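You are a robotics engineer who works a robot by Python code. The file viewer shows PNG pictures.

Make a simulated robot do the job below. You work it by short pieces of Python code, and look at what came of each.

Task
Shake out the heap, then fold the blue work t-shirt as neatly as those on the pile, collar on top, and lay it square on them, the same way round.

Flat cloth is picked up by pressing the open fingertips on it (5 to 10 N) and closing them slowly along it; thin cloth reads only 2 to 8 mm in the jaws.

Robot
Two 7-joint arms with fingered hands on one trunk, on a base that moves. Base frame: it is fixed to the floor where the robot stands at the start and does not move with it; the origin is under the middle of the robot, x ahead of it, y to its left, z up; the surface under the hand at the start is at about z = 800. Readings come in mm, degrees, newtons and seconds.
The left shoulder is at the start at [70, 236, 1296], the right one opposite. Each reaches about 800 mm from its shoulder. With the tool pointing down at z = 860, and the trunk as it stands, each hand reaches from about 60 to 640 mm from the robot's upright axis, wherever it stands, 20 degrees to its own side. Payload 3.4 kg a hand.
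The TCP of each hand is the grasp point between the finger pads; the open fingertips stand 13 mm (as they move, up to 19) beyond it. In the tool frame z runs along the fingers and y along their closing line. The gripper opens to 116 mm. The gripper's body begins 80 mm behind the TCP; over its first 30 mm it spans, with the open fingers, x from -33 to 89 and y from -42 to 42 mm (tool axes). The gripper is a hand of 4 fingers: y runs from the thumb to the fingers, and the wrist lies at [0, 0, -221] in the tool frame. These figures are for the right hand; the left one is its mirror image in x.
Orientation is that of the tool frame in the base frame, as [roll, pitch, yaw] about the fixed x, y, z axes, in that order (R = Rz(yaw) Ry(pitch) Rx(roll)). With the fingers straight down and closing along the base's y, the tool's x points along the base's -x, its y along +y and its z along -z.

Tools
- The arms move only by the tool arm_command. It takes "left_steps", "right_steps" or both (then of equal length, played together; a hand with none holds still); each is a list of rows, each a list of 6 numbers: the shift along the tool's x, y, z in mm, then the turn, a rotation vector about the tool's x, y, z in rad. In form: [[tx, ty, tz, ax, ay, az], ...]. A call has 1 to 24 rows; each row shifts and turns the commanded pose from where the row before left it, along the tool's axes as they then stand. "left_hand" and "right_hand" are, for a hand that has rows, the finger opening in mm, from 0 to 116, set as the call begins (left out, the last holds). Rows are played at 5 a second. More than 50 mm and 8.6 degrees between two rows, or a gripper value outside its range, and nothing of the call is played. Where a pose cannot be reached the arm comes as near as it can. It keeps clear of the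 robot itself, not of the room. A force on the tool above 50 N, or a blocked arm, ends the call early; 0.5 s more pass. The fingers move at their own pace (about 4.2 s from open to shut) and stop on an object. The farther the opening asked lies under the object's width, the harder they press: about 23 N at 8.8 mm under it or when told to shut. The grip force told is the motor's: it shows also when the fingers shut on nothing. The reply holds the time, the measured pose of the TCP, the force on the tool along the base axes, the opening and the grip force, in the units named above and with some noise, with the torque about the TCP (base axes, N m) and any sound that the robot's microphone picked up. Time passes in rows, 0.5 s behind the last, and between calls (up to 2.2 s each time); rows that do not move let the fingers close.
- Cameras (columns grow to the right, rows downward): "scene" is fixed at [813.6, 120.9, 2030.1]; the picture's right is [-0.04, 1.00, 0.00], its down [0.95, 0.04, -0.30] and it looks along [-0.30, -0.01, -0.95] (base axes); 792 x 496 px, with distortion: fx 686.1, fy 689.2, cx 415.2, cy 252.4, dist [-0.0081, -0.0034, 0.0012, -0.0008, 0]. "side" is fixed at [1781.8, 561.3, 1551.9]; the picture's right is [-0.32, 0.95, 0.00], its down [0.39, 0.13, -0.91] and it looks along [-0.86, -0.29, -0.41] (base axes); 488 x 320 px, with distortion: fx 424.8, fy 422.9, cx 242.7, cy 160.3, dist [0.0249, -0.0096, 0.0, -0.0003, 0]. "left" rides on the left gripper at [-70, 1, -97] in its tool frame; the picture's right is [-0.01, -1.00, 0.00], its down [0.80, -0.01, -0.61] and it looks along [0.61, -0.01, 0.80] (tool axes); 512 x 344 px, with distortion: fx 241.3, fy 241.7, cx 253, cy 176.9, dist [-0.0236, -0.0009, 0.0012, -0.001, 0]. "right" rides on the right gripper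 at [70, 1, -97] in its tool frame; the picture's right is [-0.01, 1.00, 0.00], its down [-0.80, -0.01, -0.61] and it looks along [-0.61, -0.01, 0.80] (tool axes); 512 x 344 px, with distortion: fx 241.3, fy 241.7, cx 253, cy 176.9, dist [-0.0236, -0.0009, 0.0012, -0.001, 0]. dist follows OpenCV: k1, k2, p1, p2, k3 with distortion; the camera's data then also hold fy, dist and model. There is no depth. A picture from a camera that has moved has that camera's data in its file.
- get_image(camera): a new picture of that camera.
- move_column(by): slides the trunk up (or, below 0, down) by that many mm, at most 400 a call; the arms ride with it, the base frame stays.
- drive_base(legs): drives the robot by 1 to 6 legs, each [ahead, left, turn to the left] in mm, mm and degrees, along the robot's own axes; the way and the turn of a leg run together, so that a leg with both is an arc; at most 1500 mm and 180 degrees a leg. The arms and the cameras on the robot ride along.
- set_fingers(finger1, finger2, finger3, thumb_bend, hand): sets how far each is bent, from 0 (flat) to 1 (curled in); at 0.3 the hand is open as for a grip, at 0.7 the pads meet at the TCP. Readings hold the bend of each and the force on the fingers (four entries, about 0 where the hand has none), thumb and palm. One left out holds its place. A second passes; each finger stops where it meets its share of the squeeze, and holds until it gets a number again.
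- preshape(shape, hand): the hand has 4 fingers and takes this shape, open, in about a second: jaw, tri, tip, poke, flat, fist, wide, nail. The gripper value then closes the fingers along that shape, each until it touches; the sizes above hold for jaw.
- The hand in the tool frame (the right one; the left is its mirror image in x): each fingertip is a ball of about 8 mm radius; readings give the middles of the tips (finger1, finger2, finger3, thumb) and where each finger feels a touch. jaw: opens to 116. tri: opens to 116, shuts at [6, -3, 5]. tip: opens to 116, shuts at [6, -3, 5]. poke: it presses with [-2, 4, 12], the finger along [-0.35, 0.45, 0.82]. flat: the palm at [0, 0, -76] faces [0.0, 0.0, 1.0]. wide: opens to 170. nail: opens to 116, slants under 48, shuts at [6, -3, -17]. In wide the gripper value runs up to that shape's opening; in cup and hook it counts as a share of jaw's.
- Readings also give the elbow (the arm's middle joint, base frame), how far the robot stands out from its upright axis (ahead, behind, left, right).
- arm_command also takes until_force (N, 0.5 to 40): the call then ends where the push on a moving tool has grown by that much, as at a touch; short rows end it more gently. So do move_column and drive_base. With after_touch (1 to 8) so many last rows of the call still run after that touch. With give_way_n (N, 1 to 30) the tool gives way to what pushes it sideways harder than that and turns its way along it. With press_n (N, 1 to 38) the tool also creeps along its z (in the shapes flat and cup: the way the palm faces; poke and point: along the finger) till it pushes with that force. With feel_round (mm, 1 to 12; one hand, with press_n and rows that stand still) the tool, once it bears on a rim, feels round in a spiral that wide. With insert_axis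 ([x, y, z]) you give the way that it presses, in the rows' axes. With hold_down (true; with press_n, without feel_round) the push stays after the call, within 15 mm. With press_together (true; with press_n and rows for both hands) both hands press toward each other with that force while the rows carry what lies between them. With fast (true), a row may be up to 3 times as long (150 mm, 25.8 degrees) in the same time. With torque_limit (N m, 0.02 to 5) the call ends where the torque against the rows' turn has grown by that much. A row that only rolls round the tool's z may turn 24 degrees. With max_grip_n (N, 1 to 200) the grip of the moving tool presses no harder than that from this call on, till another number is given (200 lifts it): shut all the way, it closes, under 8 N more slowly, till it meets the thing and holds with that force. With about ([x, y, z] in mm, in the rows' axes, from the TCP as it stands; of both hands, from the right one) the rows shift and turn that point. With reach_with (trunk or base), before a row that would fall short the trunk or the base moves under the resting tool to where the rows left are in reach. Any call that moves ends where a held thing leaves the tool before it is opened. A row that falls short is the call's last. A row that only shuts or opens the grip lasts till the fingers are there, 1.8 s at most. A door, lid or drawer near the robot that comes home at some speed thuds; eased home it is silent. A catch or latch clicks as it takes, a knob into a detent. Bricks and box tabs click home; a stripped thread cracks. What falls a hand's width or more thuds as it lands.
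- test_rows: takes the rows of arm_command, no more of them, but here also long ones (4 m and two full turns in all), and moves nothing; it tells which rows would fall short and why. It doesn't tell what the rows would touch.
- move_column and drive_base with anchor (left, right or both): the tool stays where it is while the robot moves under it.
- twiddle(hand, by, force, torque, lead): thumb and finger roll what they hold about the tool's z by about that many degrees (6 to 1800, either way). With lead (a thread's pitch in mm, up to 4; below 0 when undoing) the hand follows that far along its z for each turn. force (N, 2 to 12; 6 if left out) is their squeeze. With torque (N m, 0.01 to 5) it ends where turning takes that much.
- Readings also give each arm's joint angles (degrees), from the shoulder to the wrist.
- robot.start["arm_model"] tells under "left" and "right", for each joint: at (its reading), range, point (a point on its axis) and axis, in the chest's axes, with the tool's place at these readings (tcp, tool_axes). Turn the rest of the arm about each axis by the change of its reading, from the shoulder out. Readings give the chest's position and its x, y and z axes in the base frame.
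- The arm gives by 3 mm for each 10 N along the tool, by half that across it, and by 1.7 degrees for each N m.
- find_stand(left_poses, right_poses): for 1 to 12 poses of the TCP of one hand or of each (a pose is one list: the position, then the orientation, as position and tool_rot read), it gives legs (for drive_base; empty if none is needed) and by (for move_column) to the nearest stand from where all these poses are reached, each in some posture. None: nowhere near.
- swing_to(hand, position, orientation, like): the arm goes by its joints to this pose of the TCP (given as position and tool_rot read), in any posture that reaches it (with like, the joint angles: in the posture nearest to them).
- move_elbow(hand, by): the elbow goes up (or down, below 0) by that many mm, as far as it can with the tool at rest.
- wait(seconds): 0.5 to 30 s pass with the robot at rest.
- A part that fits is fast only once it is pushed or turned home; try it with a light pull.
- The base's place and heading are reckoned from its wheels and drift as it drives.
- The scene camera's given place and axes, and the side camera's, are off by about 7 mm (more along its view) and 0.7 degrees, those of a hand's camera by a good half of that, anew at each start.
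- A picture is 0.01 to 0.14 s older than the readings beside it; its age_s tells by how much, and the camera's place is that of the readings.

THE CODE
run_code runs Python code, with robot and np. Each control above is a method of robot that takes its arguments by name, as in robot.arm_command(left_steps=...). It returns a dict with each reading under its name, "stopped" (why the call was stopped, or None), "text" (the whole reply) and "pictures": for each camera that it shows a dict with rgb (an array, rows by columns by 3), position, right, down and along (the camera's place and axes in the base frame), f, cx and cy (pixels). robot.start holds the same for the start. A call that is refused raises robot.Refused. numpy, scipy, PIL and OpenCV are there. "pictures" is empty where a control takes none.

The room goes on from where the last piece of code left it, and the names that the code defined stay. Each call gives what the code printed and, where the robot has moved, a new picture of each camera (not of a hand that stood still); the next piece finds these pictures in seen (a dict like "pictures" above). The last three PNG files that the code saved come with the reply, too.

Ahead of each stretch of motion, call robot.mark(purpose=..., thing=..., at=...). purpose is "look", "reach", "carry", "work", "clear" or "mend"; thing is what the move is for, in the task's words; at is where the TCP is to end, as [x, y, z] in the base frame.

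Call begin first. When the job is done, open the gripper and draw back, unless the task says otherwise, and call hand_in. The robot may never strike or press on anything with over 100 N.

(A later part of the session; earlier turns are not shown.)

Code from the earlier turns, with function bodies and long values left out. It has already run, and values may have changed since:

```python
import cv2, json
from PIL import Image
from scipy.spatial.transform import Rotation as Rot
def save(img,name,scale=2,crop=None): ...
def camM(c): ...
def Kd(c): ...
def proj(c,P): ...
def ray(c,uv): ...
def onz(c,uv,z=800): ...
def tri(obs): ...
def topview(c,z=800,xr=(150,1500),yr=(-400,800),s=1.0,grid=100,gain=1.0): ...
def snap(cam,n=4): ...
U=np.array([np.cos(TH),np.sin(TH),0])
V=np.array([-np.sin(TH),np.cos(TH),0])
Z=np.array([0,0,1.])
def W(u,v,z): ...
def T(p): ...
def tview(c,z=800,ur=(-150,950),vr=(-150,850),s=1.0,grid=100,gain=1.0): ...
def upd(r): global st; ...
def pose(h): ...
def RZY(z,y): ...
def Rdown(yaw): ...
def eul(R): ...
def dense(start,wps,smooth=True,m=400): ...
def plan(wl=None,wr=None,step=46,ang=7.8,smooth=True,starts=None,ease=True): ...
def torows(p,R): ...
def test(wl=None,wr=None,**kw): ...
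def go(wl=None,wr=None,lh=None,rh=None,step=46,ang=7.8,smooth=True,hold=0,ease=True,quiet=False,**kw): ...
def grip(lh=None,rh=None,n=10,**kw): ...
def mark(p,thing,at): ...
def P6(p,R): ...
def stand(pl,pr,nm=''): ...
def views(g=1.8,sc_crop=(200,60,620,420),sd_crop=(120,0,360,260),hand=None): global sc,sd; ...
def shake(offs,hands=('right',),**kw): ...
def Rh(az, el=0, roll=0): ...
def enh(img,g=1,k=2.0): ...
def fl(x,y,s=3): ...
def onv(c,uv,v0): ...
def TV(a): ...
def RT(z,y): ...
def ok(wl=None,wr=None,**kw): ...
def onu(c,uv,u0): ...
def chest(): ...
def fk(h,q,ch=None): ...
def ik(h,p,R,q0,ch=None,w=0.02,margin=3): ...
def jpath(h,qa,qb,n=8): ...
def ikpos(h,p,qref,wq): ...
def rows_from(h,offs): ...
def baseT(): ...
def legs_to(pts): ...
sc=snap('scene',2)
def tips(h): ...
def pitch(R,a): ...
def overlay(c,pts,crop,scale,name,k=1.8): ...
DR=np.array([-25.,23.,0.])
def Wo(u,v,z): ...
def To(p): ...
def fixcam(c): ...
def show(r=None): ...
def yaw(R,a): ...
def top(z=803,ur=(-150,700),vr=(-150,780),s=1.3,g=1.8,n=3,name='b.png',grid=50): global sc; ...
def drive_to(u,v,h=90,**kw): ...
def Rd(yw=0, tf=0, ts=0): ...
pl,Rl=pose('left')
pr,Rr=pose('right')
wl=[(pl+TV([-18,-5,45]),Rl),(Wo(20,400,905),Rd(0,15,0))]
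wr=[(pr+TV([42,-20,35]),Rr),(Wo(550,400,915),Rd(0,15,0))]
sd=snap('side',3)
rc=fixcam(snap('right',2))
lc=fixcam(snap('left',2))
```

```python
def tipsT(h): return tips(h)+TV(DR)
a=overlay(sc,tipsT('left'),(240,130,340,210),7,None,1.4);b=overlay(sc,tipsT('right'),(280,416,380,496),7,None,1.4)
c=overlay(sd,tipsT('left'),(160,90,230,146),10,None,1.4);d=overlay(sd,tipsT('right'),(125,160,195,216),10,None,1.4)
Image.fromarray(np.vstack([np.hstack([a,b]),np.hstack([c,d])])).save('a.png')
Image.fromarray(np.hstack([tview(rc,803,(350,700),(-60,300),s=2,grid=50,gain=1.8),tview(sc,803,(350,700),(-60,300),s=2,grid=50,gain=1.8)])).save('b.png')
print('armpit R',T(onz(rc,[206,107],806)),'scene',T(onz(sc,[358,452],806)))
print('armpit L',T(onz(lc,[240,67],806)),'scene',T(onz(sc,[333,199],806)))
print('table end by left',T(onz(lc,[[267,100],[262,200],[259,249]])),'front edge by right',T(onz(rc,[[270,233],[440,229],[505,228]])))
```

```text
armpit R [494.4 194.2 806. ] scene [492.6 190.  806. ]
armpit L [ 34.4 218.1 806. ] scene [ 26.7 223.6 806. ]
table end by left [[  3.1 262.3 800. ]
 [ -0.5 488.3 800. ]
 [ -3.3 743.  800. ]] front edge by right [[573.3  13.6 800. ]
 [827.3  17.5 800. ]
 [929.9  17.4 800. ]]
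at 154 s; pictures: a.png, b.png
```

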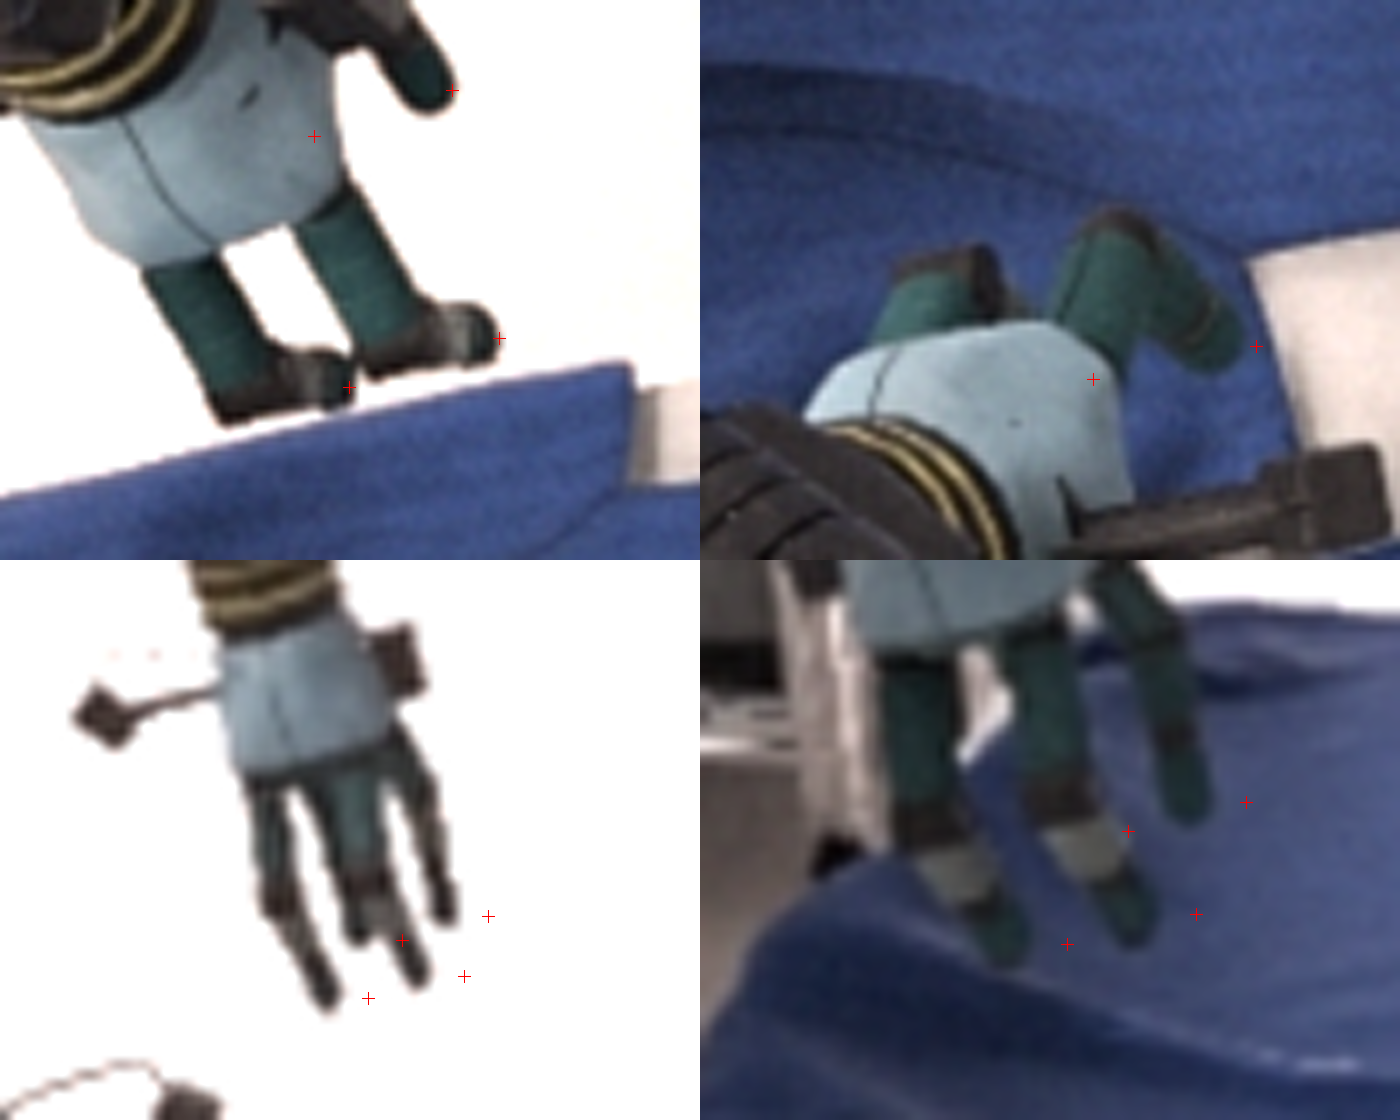

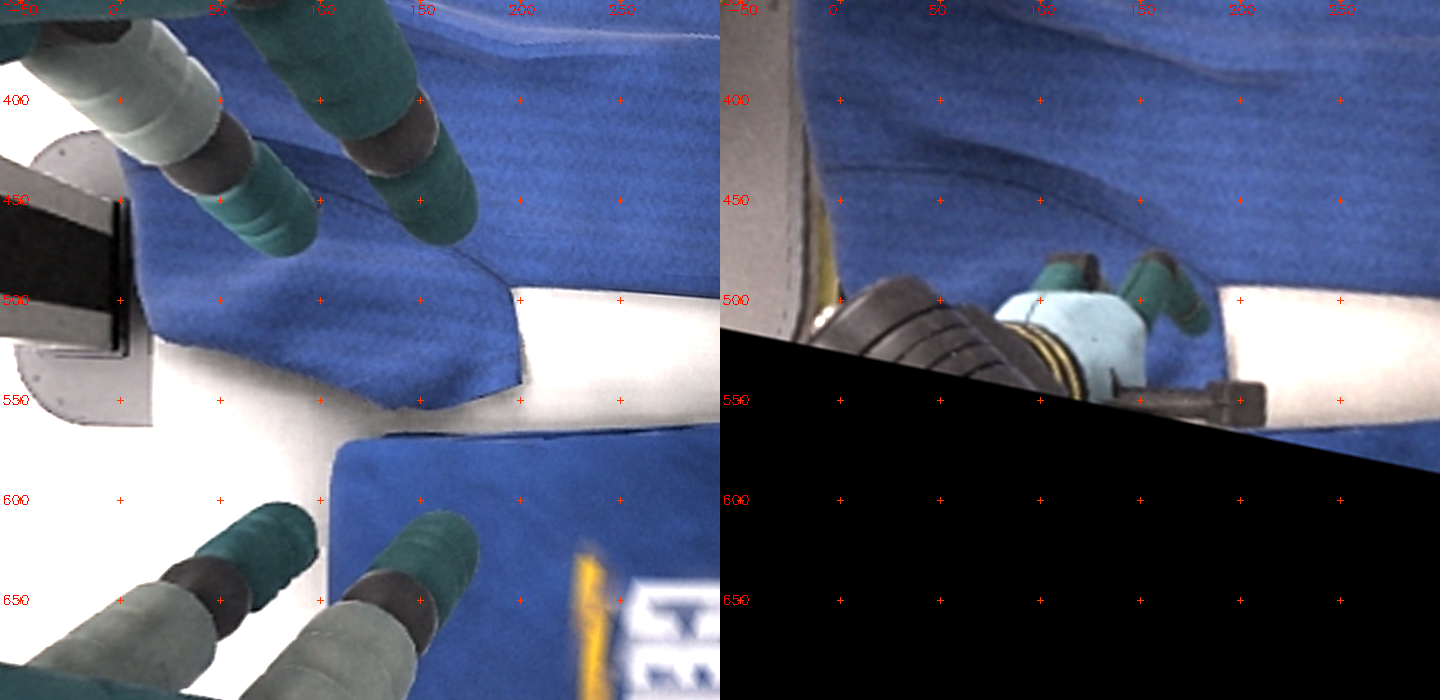

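```python
DR=np.array([-25.,17.,0.])
pl=Wo(28,82,832);pr=Wo(518,62,834)
wl=[(pl+[0,0,50],Rd()),(pl,Rd())];wr=[(pr+[0,0,50],Rd()),(pr,Rd())]
mark('reach','sleeves of the t-shirt',pr)
if ok(wl,wr):
    r=go(wl,wr,lh=42,rh=56)
    z6=[[0.]*6]*6
    r=upd(robot.arm_command(left_steps=z6,right_steps=z6,press_n=6));show(r)
    print(r['left_fingertips'],r['right_fingertips'],r['left_finger forces'],r['right_finger forces'])
```

```text
rows 6 ['every row is in reach']
t 156.5 stopped None base [ 382.9 -366.8   89.9] chest z 1278.1
  left [ 27.2  83.8 831.4] z [   0    0 -100] F [ 2.6 -2.2  0.6] w 42.7 gf 0.0 elb [ -45. -211. 1102.] q [ 20  48 -31  87  50 -84 -72]
  right [517.6  62.6 833.4] z [   0    0 -100] F [ 0.1  0.8 -0.5] w 55.7 gf 0.0 elb [ 750. -132. 1104.] q [  41   34  -68   94 -130   84  -35]
t 158.3 stopped None base [ 382.9 -366.8   89.9] chest z 1278.1
  left [ 27.7  83.9 819.4] z [   0    0 -100] F [ 2.9 -1.9  0. ] w 42.7 gf 0.0 elb [ -42. -211. 1098.] q [ 20  46 -32  85  50 -83 -72]
  right [517.9  63.  820.4] z [   0    0 -100] F [ 0.3  1.2 -1. ] w 55.7 gf 0.0 elb [ 747. -132. 1101.] q [  41   33  -69   92 -130   82  -36]
[[-19.2, 28.9, 4.3], [18.8, 29.1, 3.2], [19.5, -29.3, 3.9], [-19.2, -29.0, 3.9]] [[19.5, 36.3, 5.0], [-18.8, 36.3, 5.2], [-18.8, -36.2, 4.9], [17.8, -36.3, 3.1]] [0.1, 0.1, 0.0, 0.1, 0.0, 0.1] [0.1, 0.0, 0.0, 0.1, 0.0, 0.1]
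at 158 s; pictures: scene, right, left, side
```

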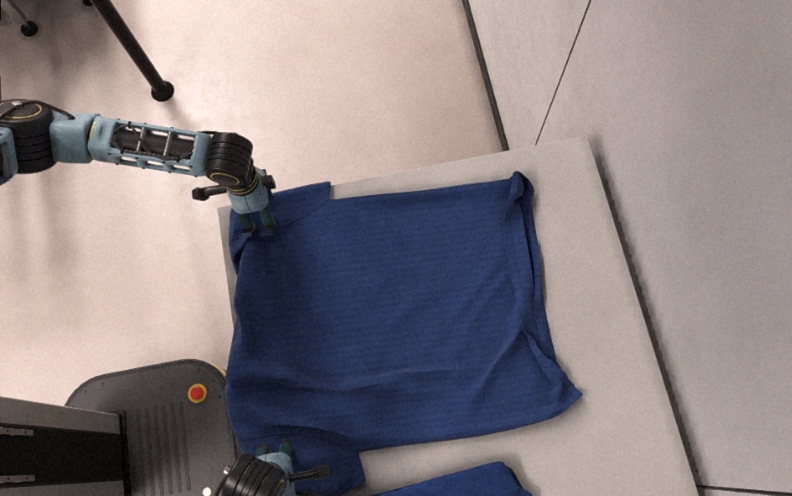

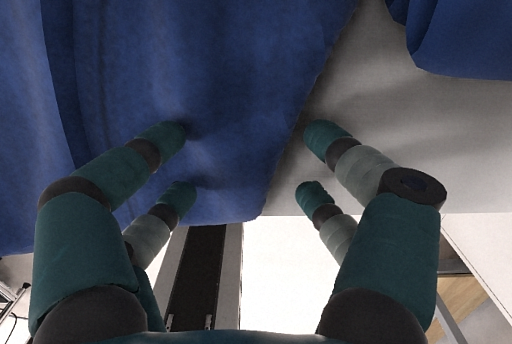

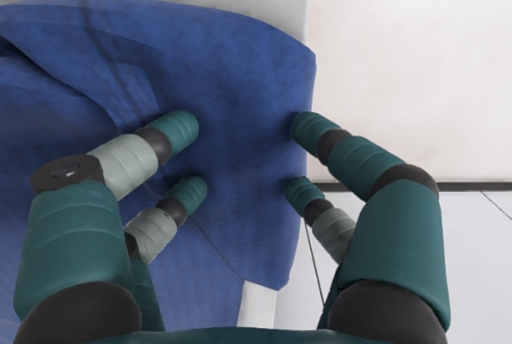

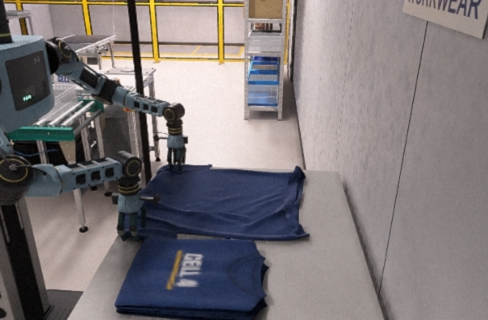

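```python
z=lambda n:[[0.]*6]*n
r=upd(robot.arm_command(left_steps=z(8),right_steps=z(8),press_n=6));show(r)
if r['left_contact_force'][2]>3 and r['right_contact_force'][2]>2:
    r=upd(robot.arm_command(left_steps=z(10),right_steps=z(10),left_hand=0,right_hand=0,press_n=6));show(r)
```

```text
t 160.6 stopped None base [ 382.9 -366.8   89.9] chest z 1278.1
  left [ 28.   83.7 814.4] z [   1    0 -100] F [ 1.8 -2.4  6.1] w 42.2 gf 0.0 elb [ -39. -209. 1097.] q [ 20  46 -32  84  50 -82 -73]
  right [517.8  62.9 814.2] z [  -1    0 -100] F [ 1.  -0.2  6. ] w 55.7 gf 0.0 elb [ 745. -133. 1099.] q [  40   33  -69   91 -130   81  -37]
t 166.0 stopped None base [ 382.9 -366.8   89.9] chest z 1278.1
  left [ 28.6  84.3 814.3] z [   0    1 -100] F [ 4.8 -1.2  5.9] w 0.0 gf 23.1 elb [ -39. -209. 1097.] q [ 20  46 -32  84  49 -82 -73]
  right [517.   62.9 813.6] z [  -1    1 -100] F [-0.7  1.3  6.5] w 11.4 gf 22.8 elb [ 745. -134. 1099.] q [  40   33  -69   91 -131   81  -36]
at 166 s; pictures: scene, right, left, side
```

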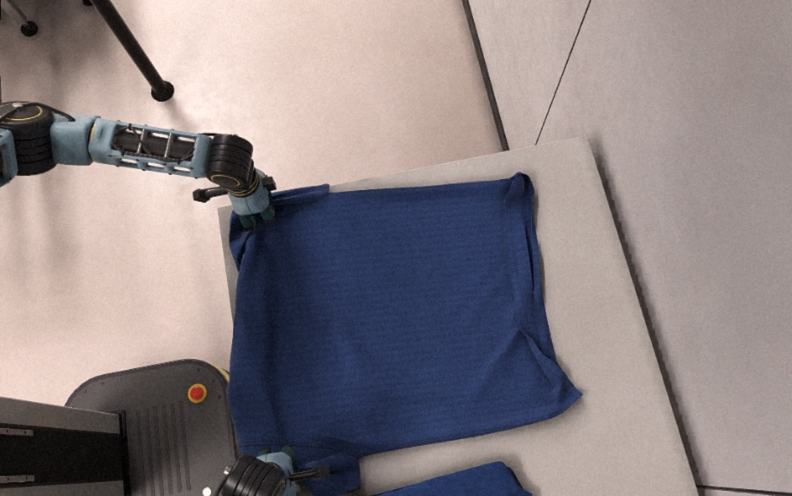

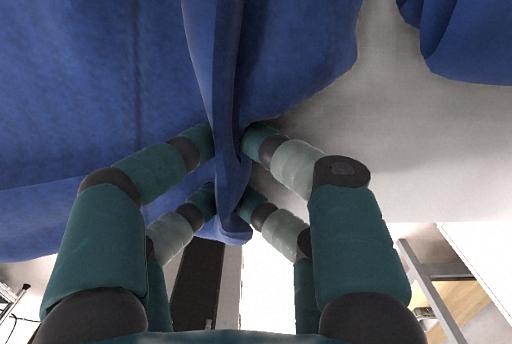

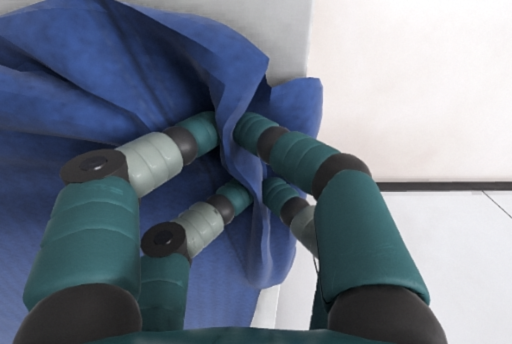

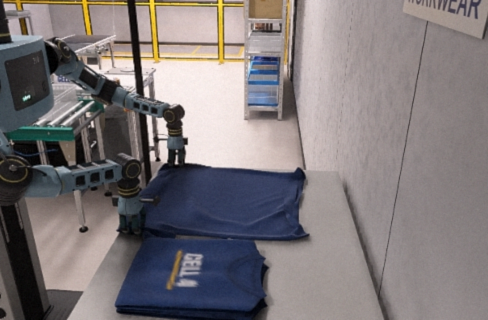

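```python
wl=[(Wo(28,78,880),Rd()),(Wo(24,42,955),Rd())];wr=[(Wo(517,60,880),Rd()),(Wo(520,30,955),Rd())]
mark('work','smooth the collar end of the t-shirt',wr[-1][0])
if ok(wl,wr): r=go(wl,wr,step=36)
sd=snap('side',3);save(enh(sd['rgb'],1,2.2),'a.png',7,(85,110,325,260))
top(g=2.0,n=2)
```

```text
rows 5 ['every row is in reach']
t 167.8 stopped None base [ 382.9 -366.8   89.9] chest z 1278.0
  left [ 23.4  43.2 951.6] z [   0   -1 -100] F [ 3.9 -1.7 -0.9] w 0.0 gf 23.0 elb [ -91. -240. 1153.] q [ 14  62 -20 110  64 -97 -63]
  right [519.7  31.4 952.5] z [   1   -1 -100] F [-0.8  1.3 -1.4] w 11.2 gf 23.2 elb [ 778. -126. 1137.] q [  48   41  -62  115 -119  100  -26]
at 169 s; pictures: scene, right, left, side, a.png, b.png
```

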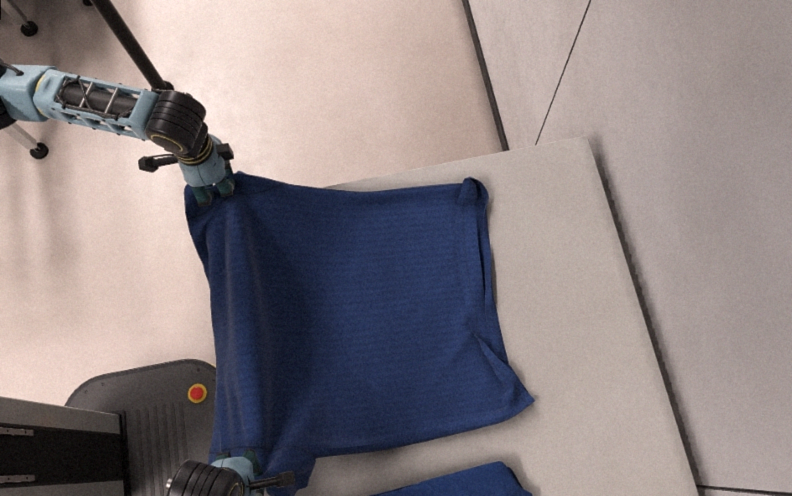

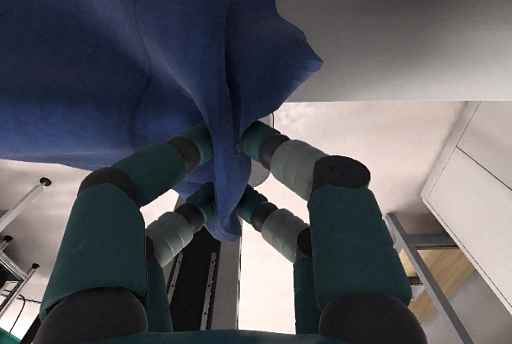

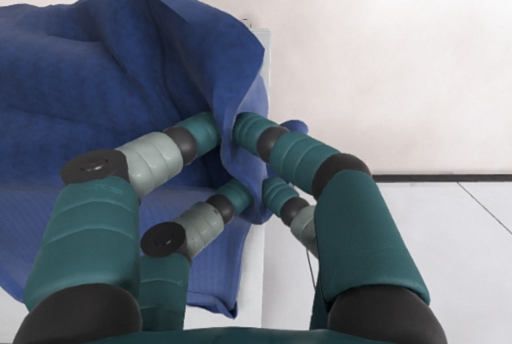

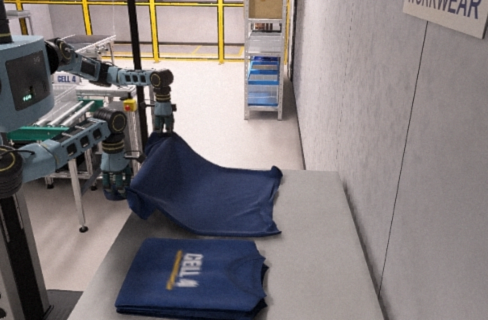

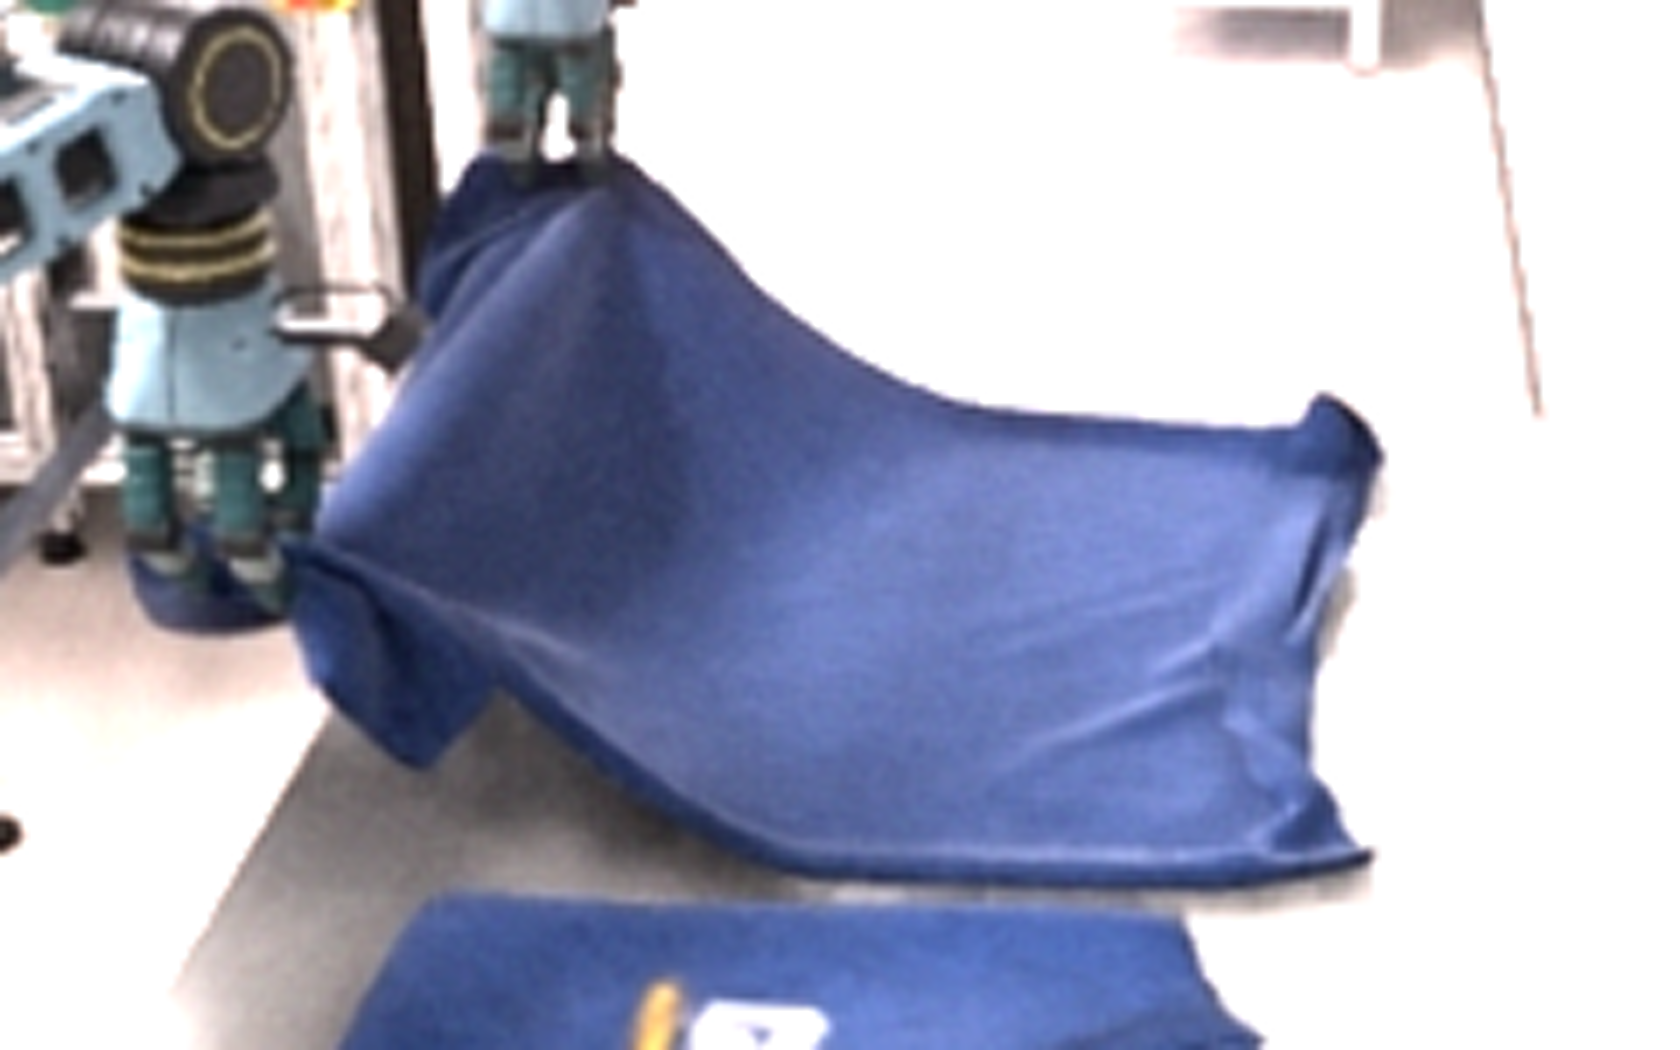

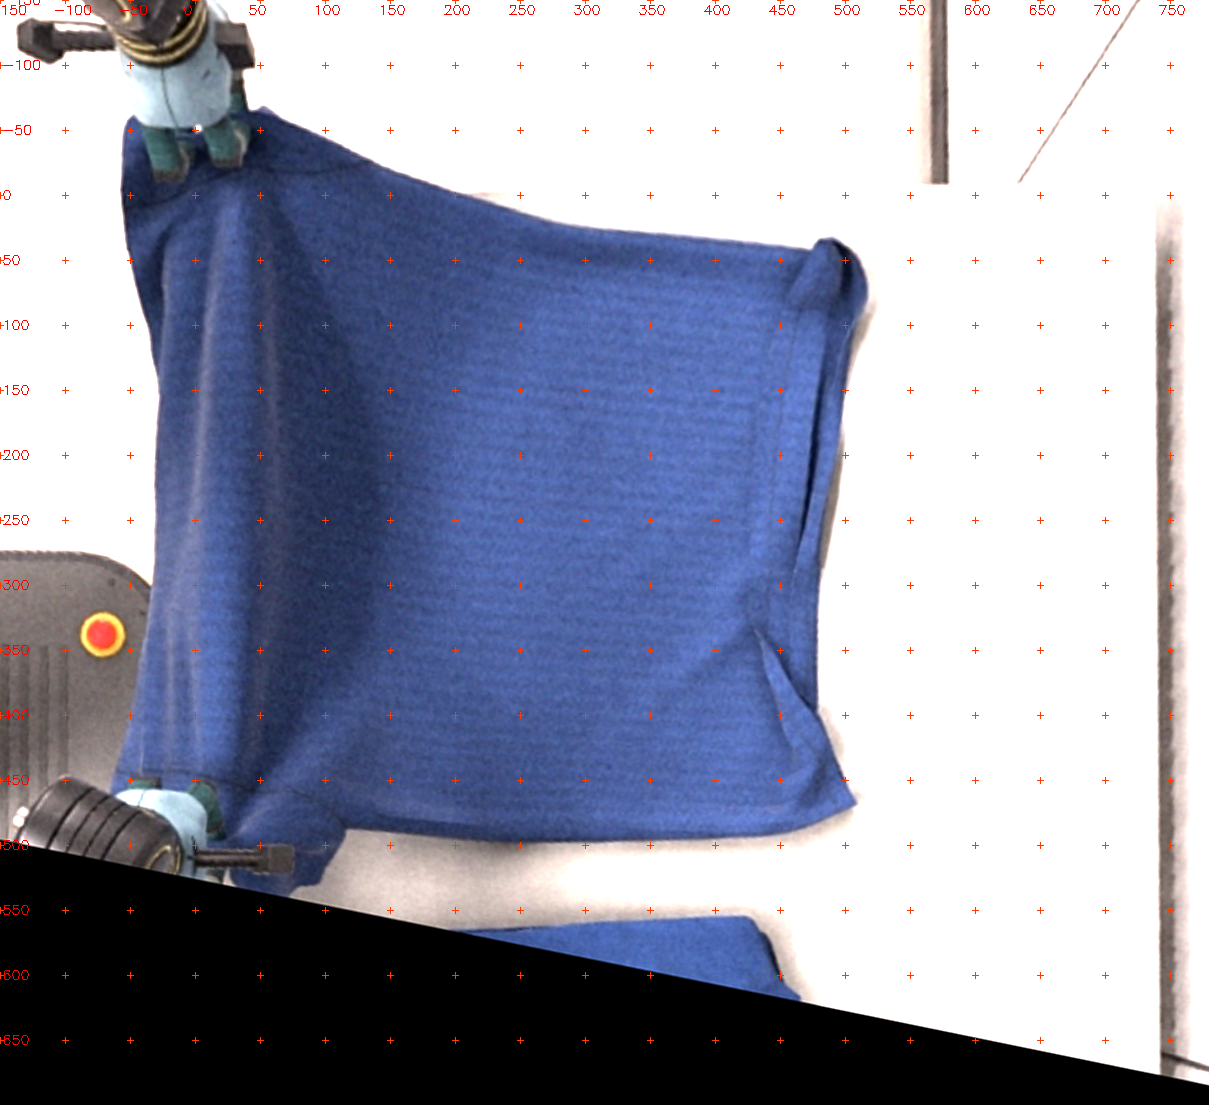

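```python
wl=[(Wo(48,5,962),Rd()),(Wo(56,-12,915),Rd())];wr=[(Wo(545,-5,962),Rd()),(Wo(553,-22,915),Rd())]
mark('work','smooth the collar end of the t-shirt',Wo(553,-15,835))
if ok(wl,wr): r=go(wl,wr,step=36)
sd=snap('side',3);save(enh(sd['rgb'],1,2.2),'a.png',7,(75,110,315,260))
top(g=2.0,n=2)
```

```text
rows 4 ['every row is in reach']
t 170.4 stopped None base [ 382.9 -366.8   89.9] chest z 1278.1
  left [ 55.9 -13.  915.8] z [   0    0 -100] F [ 3.9 -2.4 -0.1] w 0.0 gf 22.8 elb [-103. -274. 1164.] q [ -1  67 -18 122  61 -88 -54]
  right [553.  -23.  915.3] z [   0    0 -100] F [-1.5  1.1 -1.6] w 11.2 gf 22.8 elb [ 820. -173. 1140.] q [  39   53  -64  126 -124   92  -25]
at 171 s; pictures: scene, right, left, side, a.png, b.png
```

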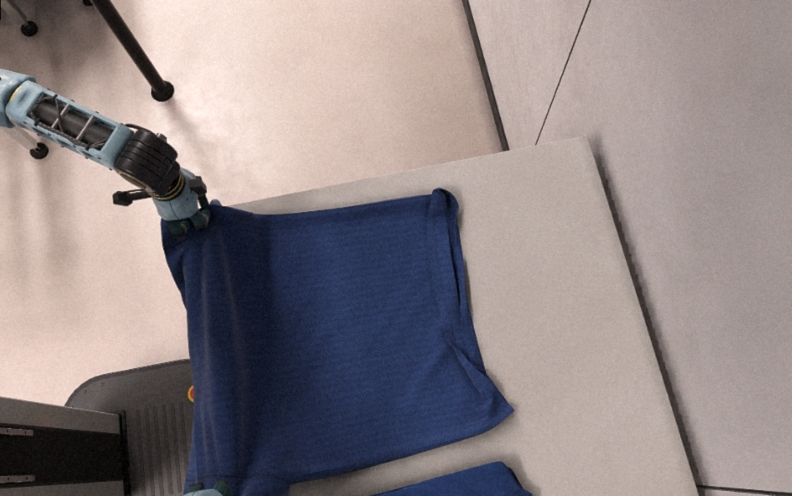

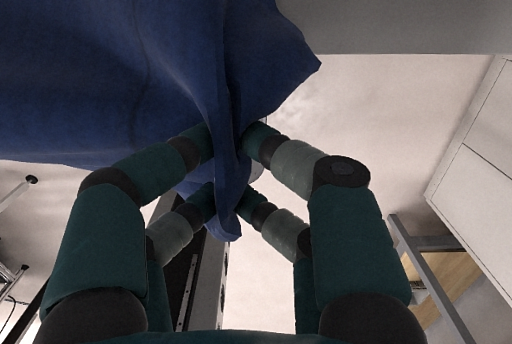

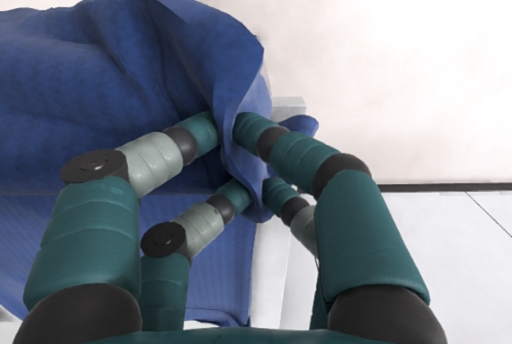

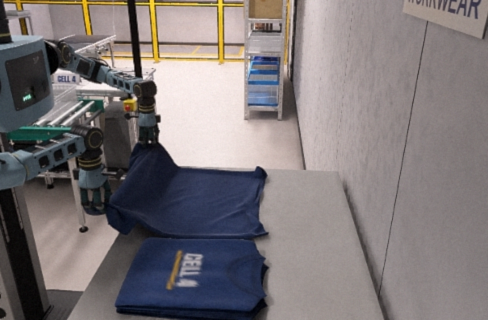

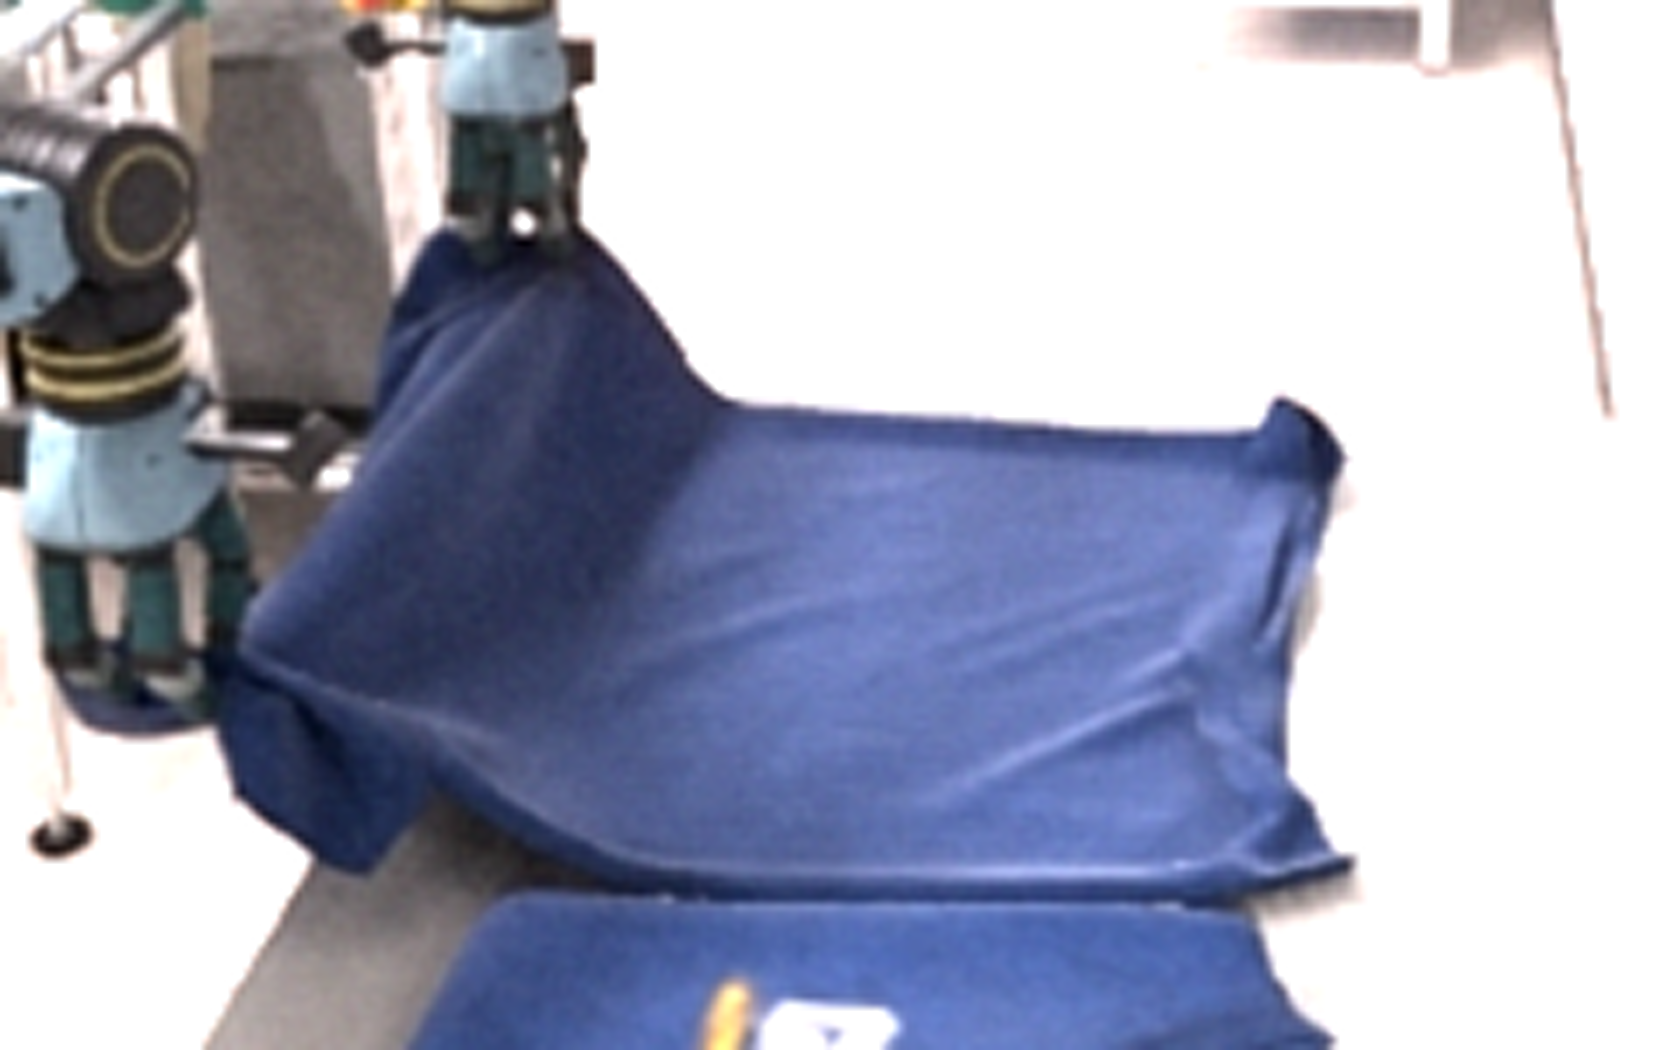

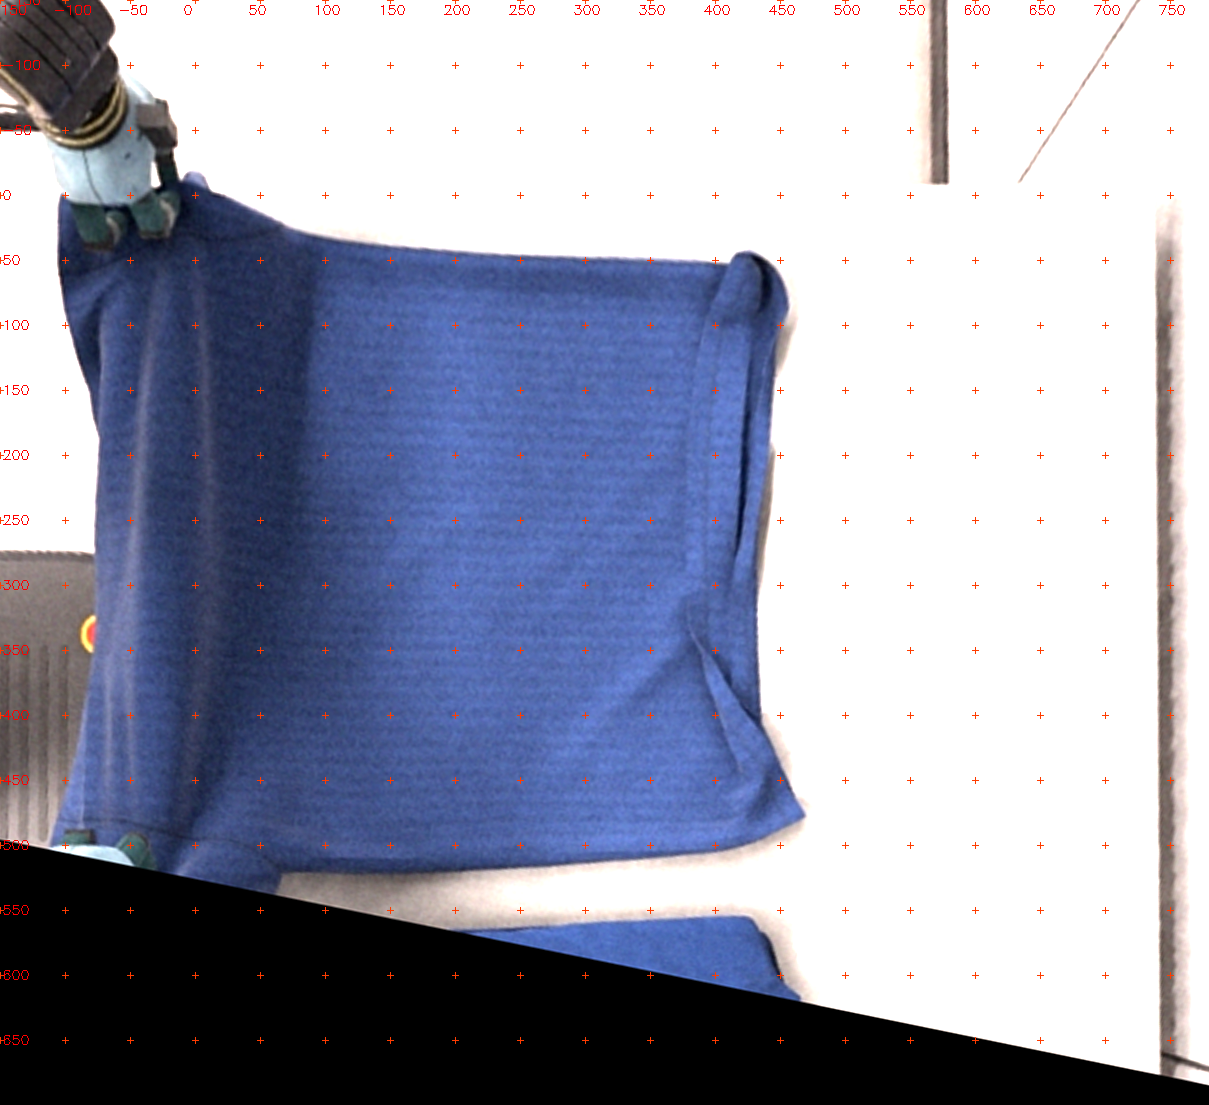

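```python
wl=[(Wo(56,-42,870),Rd()),(Wo(56,-44,830),Rd()),(Wo(56,5,826),Rd())];wr=[(Wo(553,-52,870),Rd()),(Wo(553,-54,830),Rd()),(Wo(553,-5,826),Rd())]
if ok(wl,wr): r=go(wl,wr,step=30)
sd=snap('side',3);save(enh(sd['rgb'],1,2.2),'a.png',7,(75,110,315,260))
top(g=2.0,n=2)
```

```text
rows 5 ['every row is in reach']
t 172.9 stopped None base [ 382.9 -366.8   89.9] chest z 1277.8
  left [ 56.    4.2 825.8] z [   0   -1 -100] F [ 3.6 -2.5  0.2] w 0.0 gf 23.4 elb [ -70. -266. 1112.] q [  3  55 -27 107  49 -82 -60]
  right [553.6  -4.7 826. ] z [   0    0 -100] F [-1.5  0.6 -1.3] w 11.2 gf 22.9 elb [ 800. -174. 1113.] q [  34   47  -70  110 -132   81  -30]
at 174 s; pictures: scene, right, left, side, a.png, b.png
```

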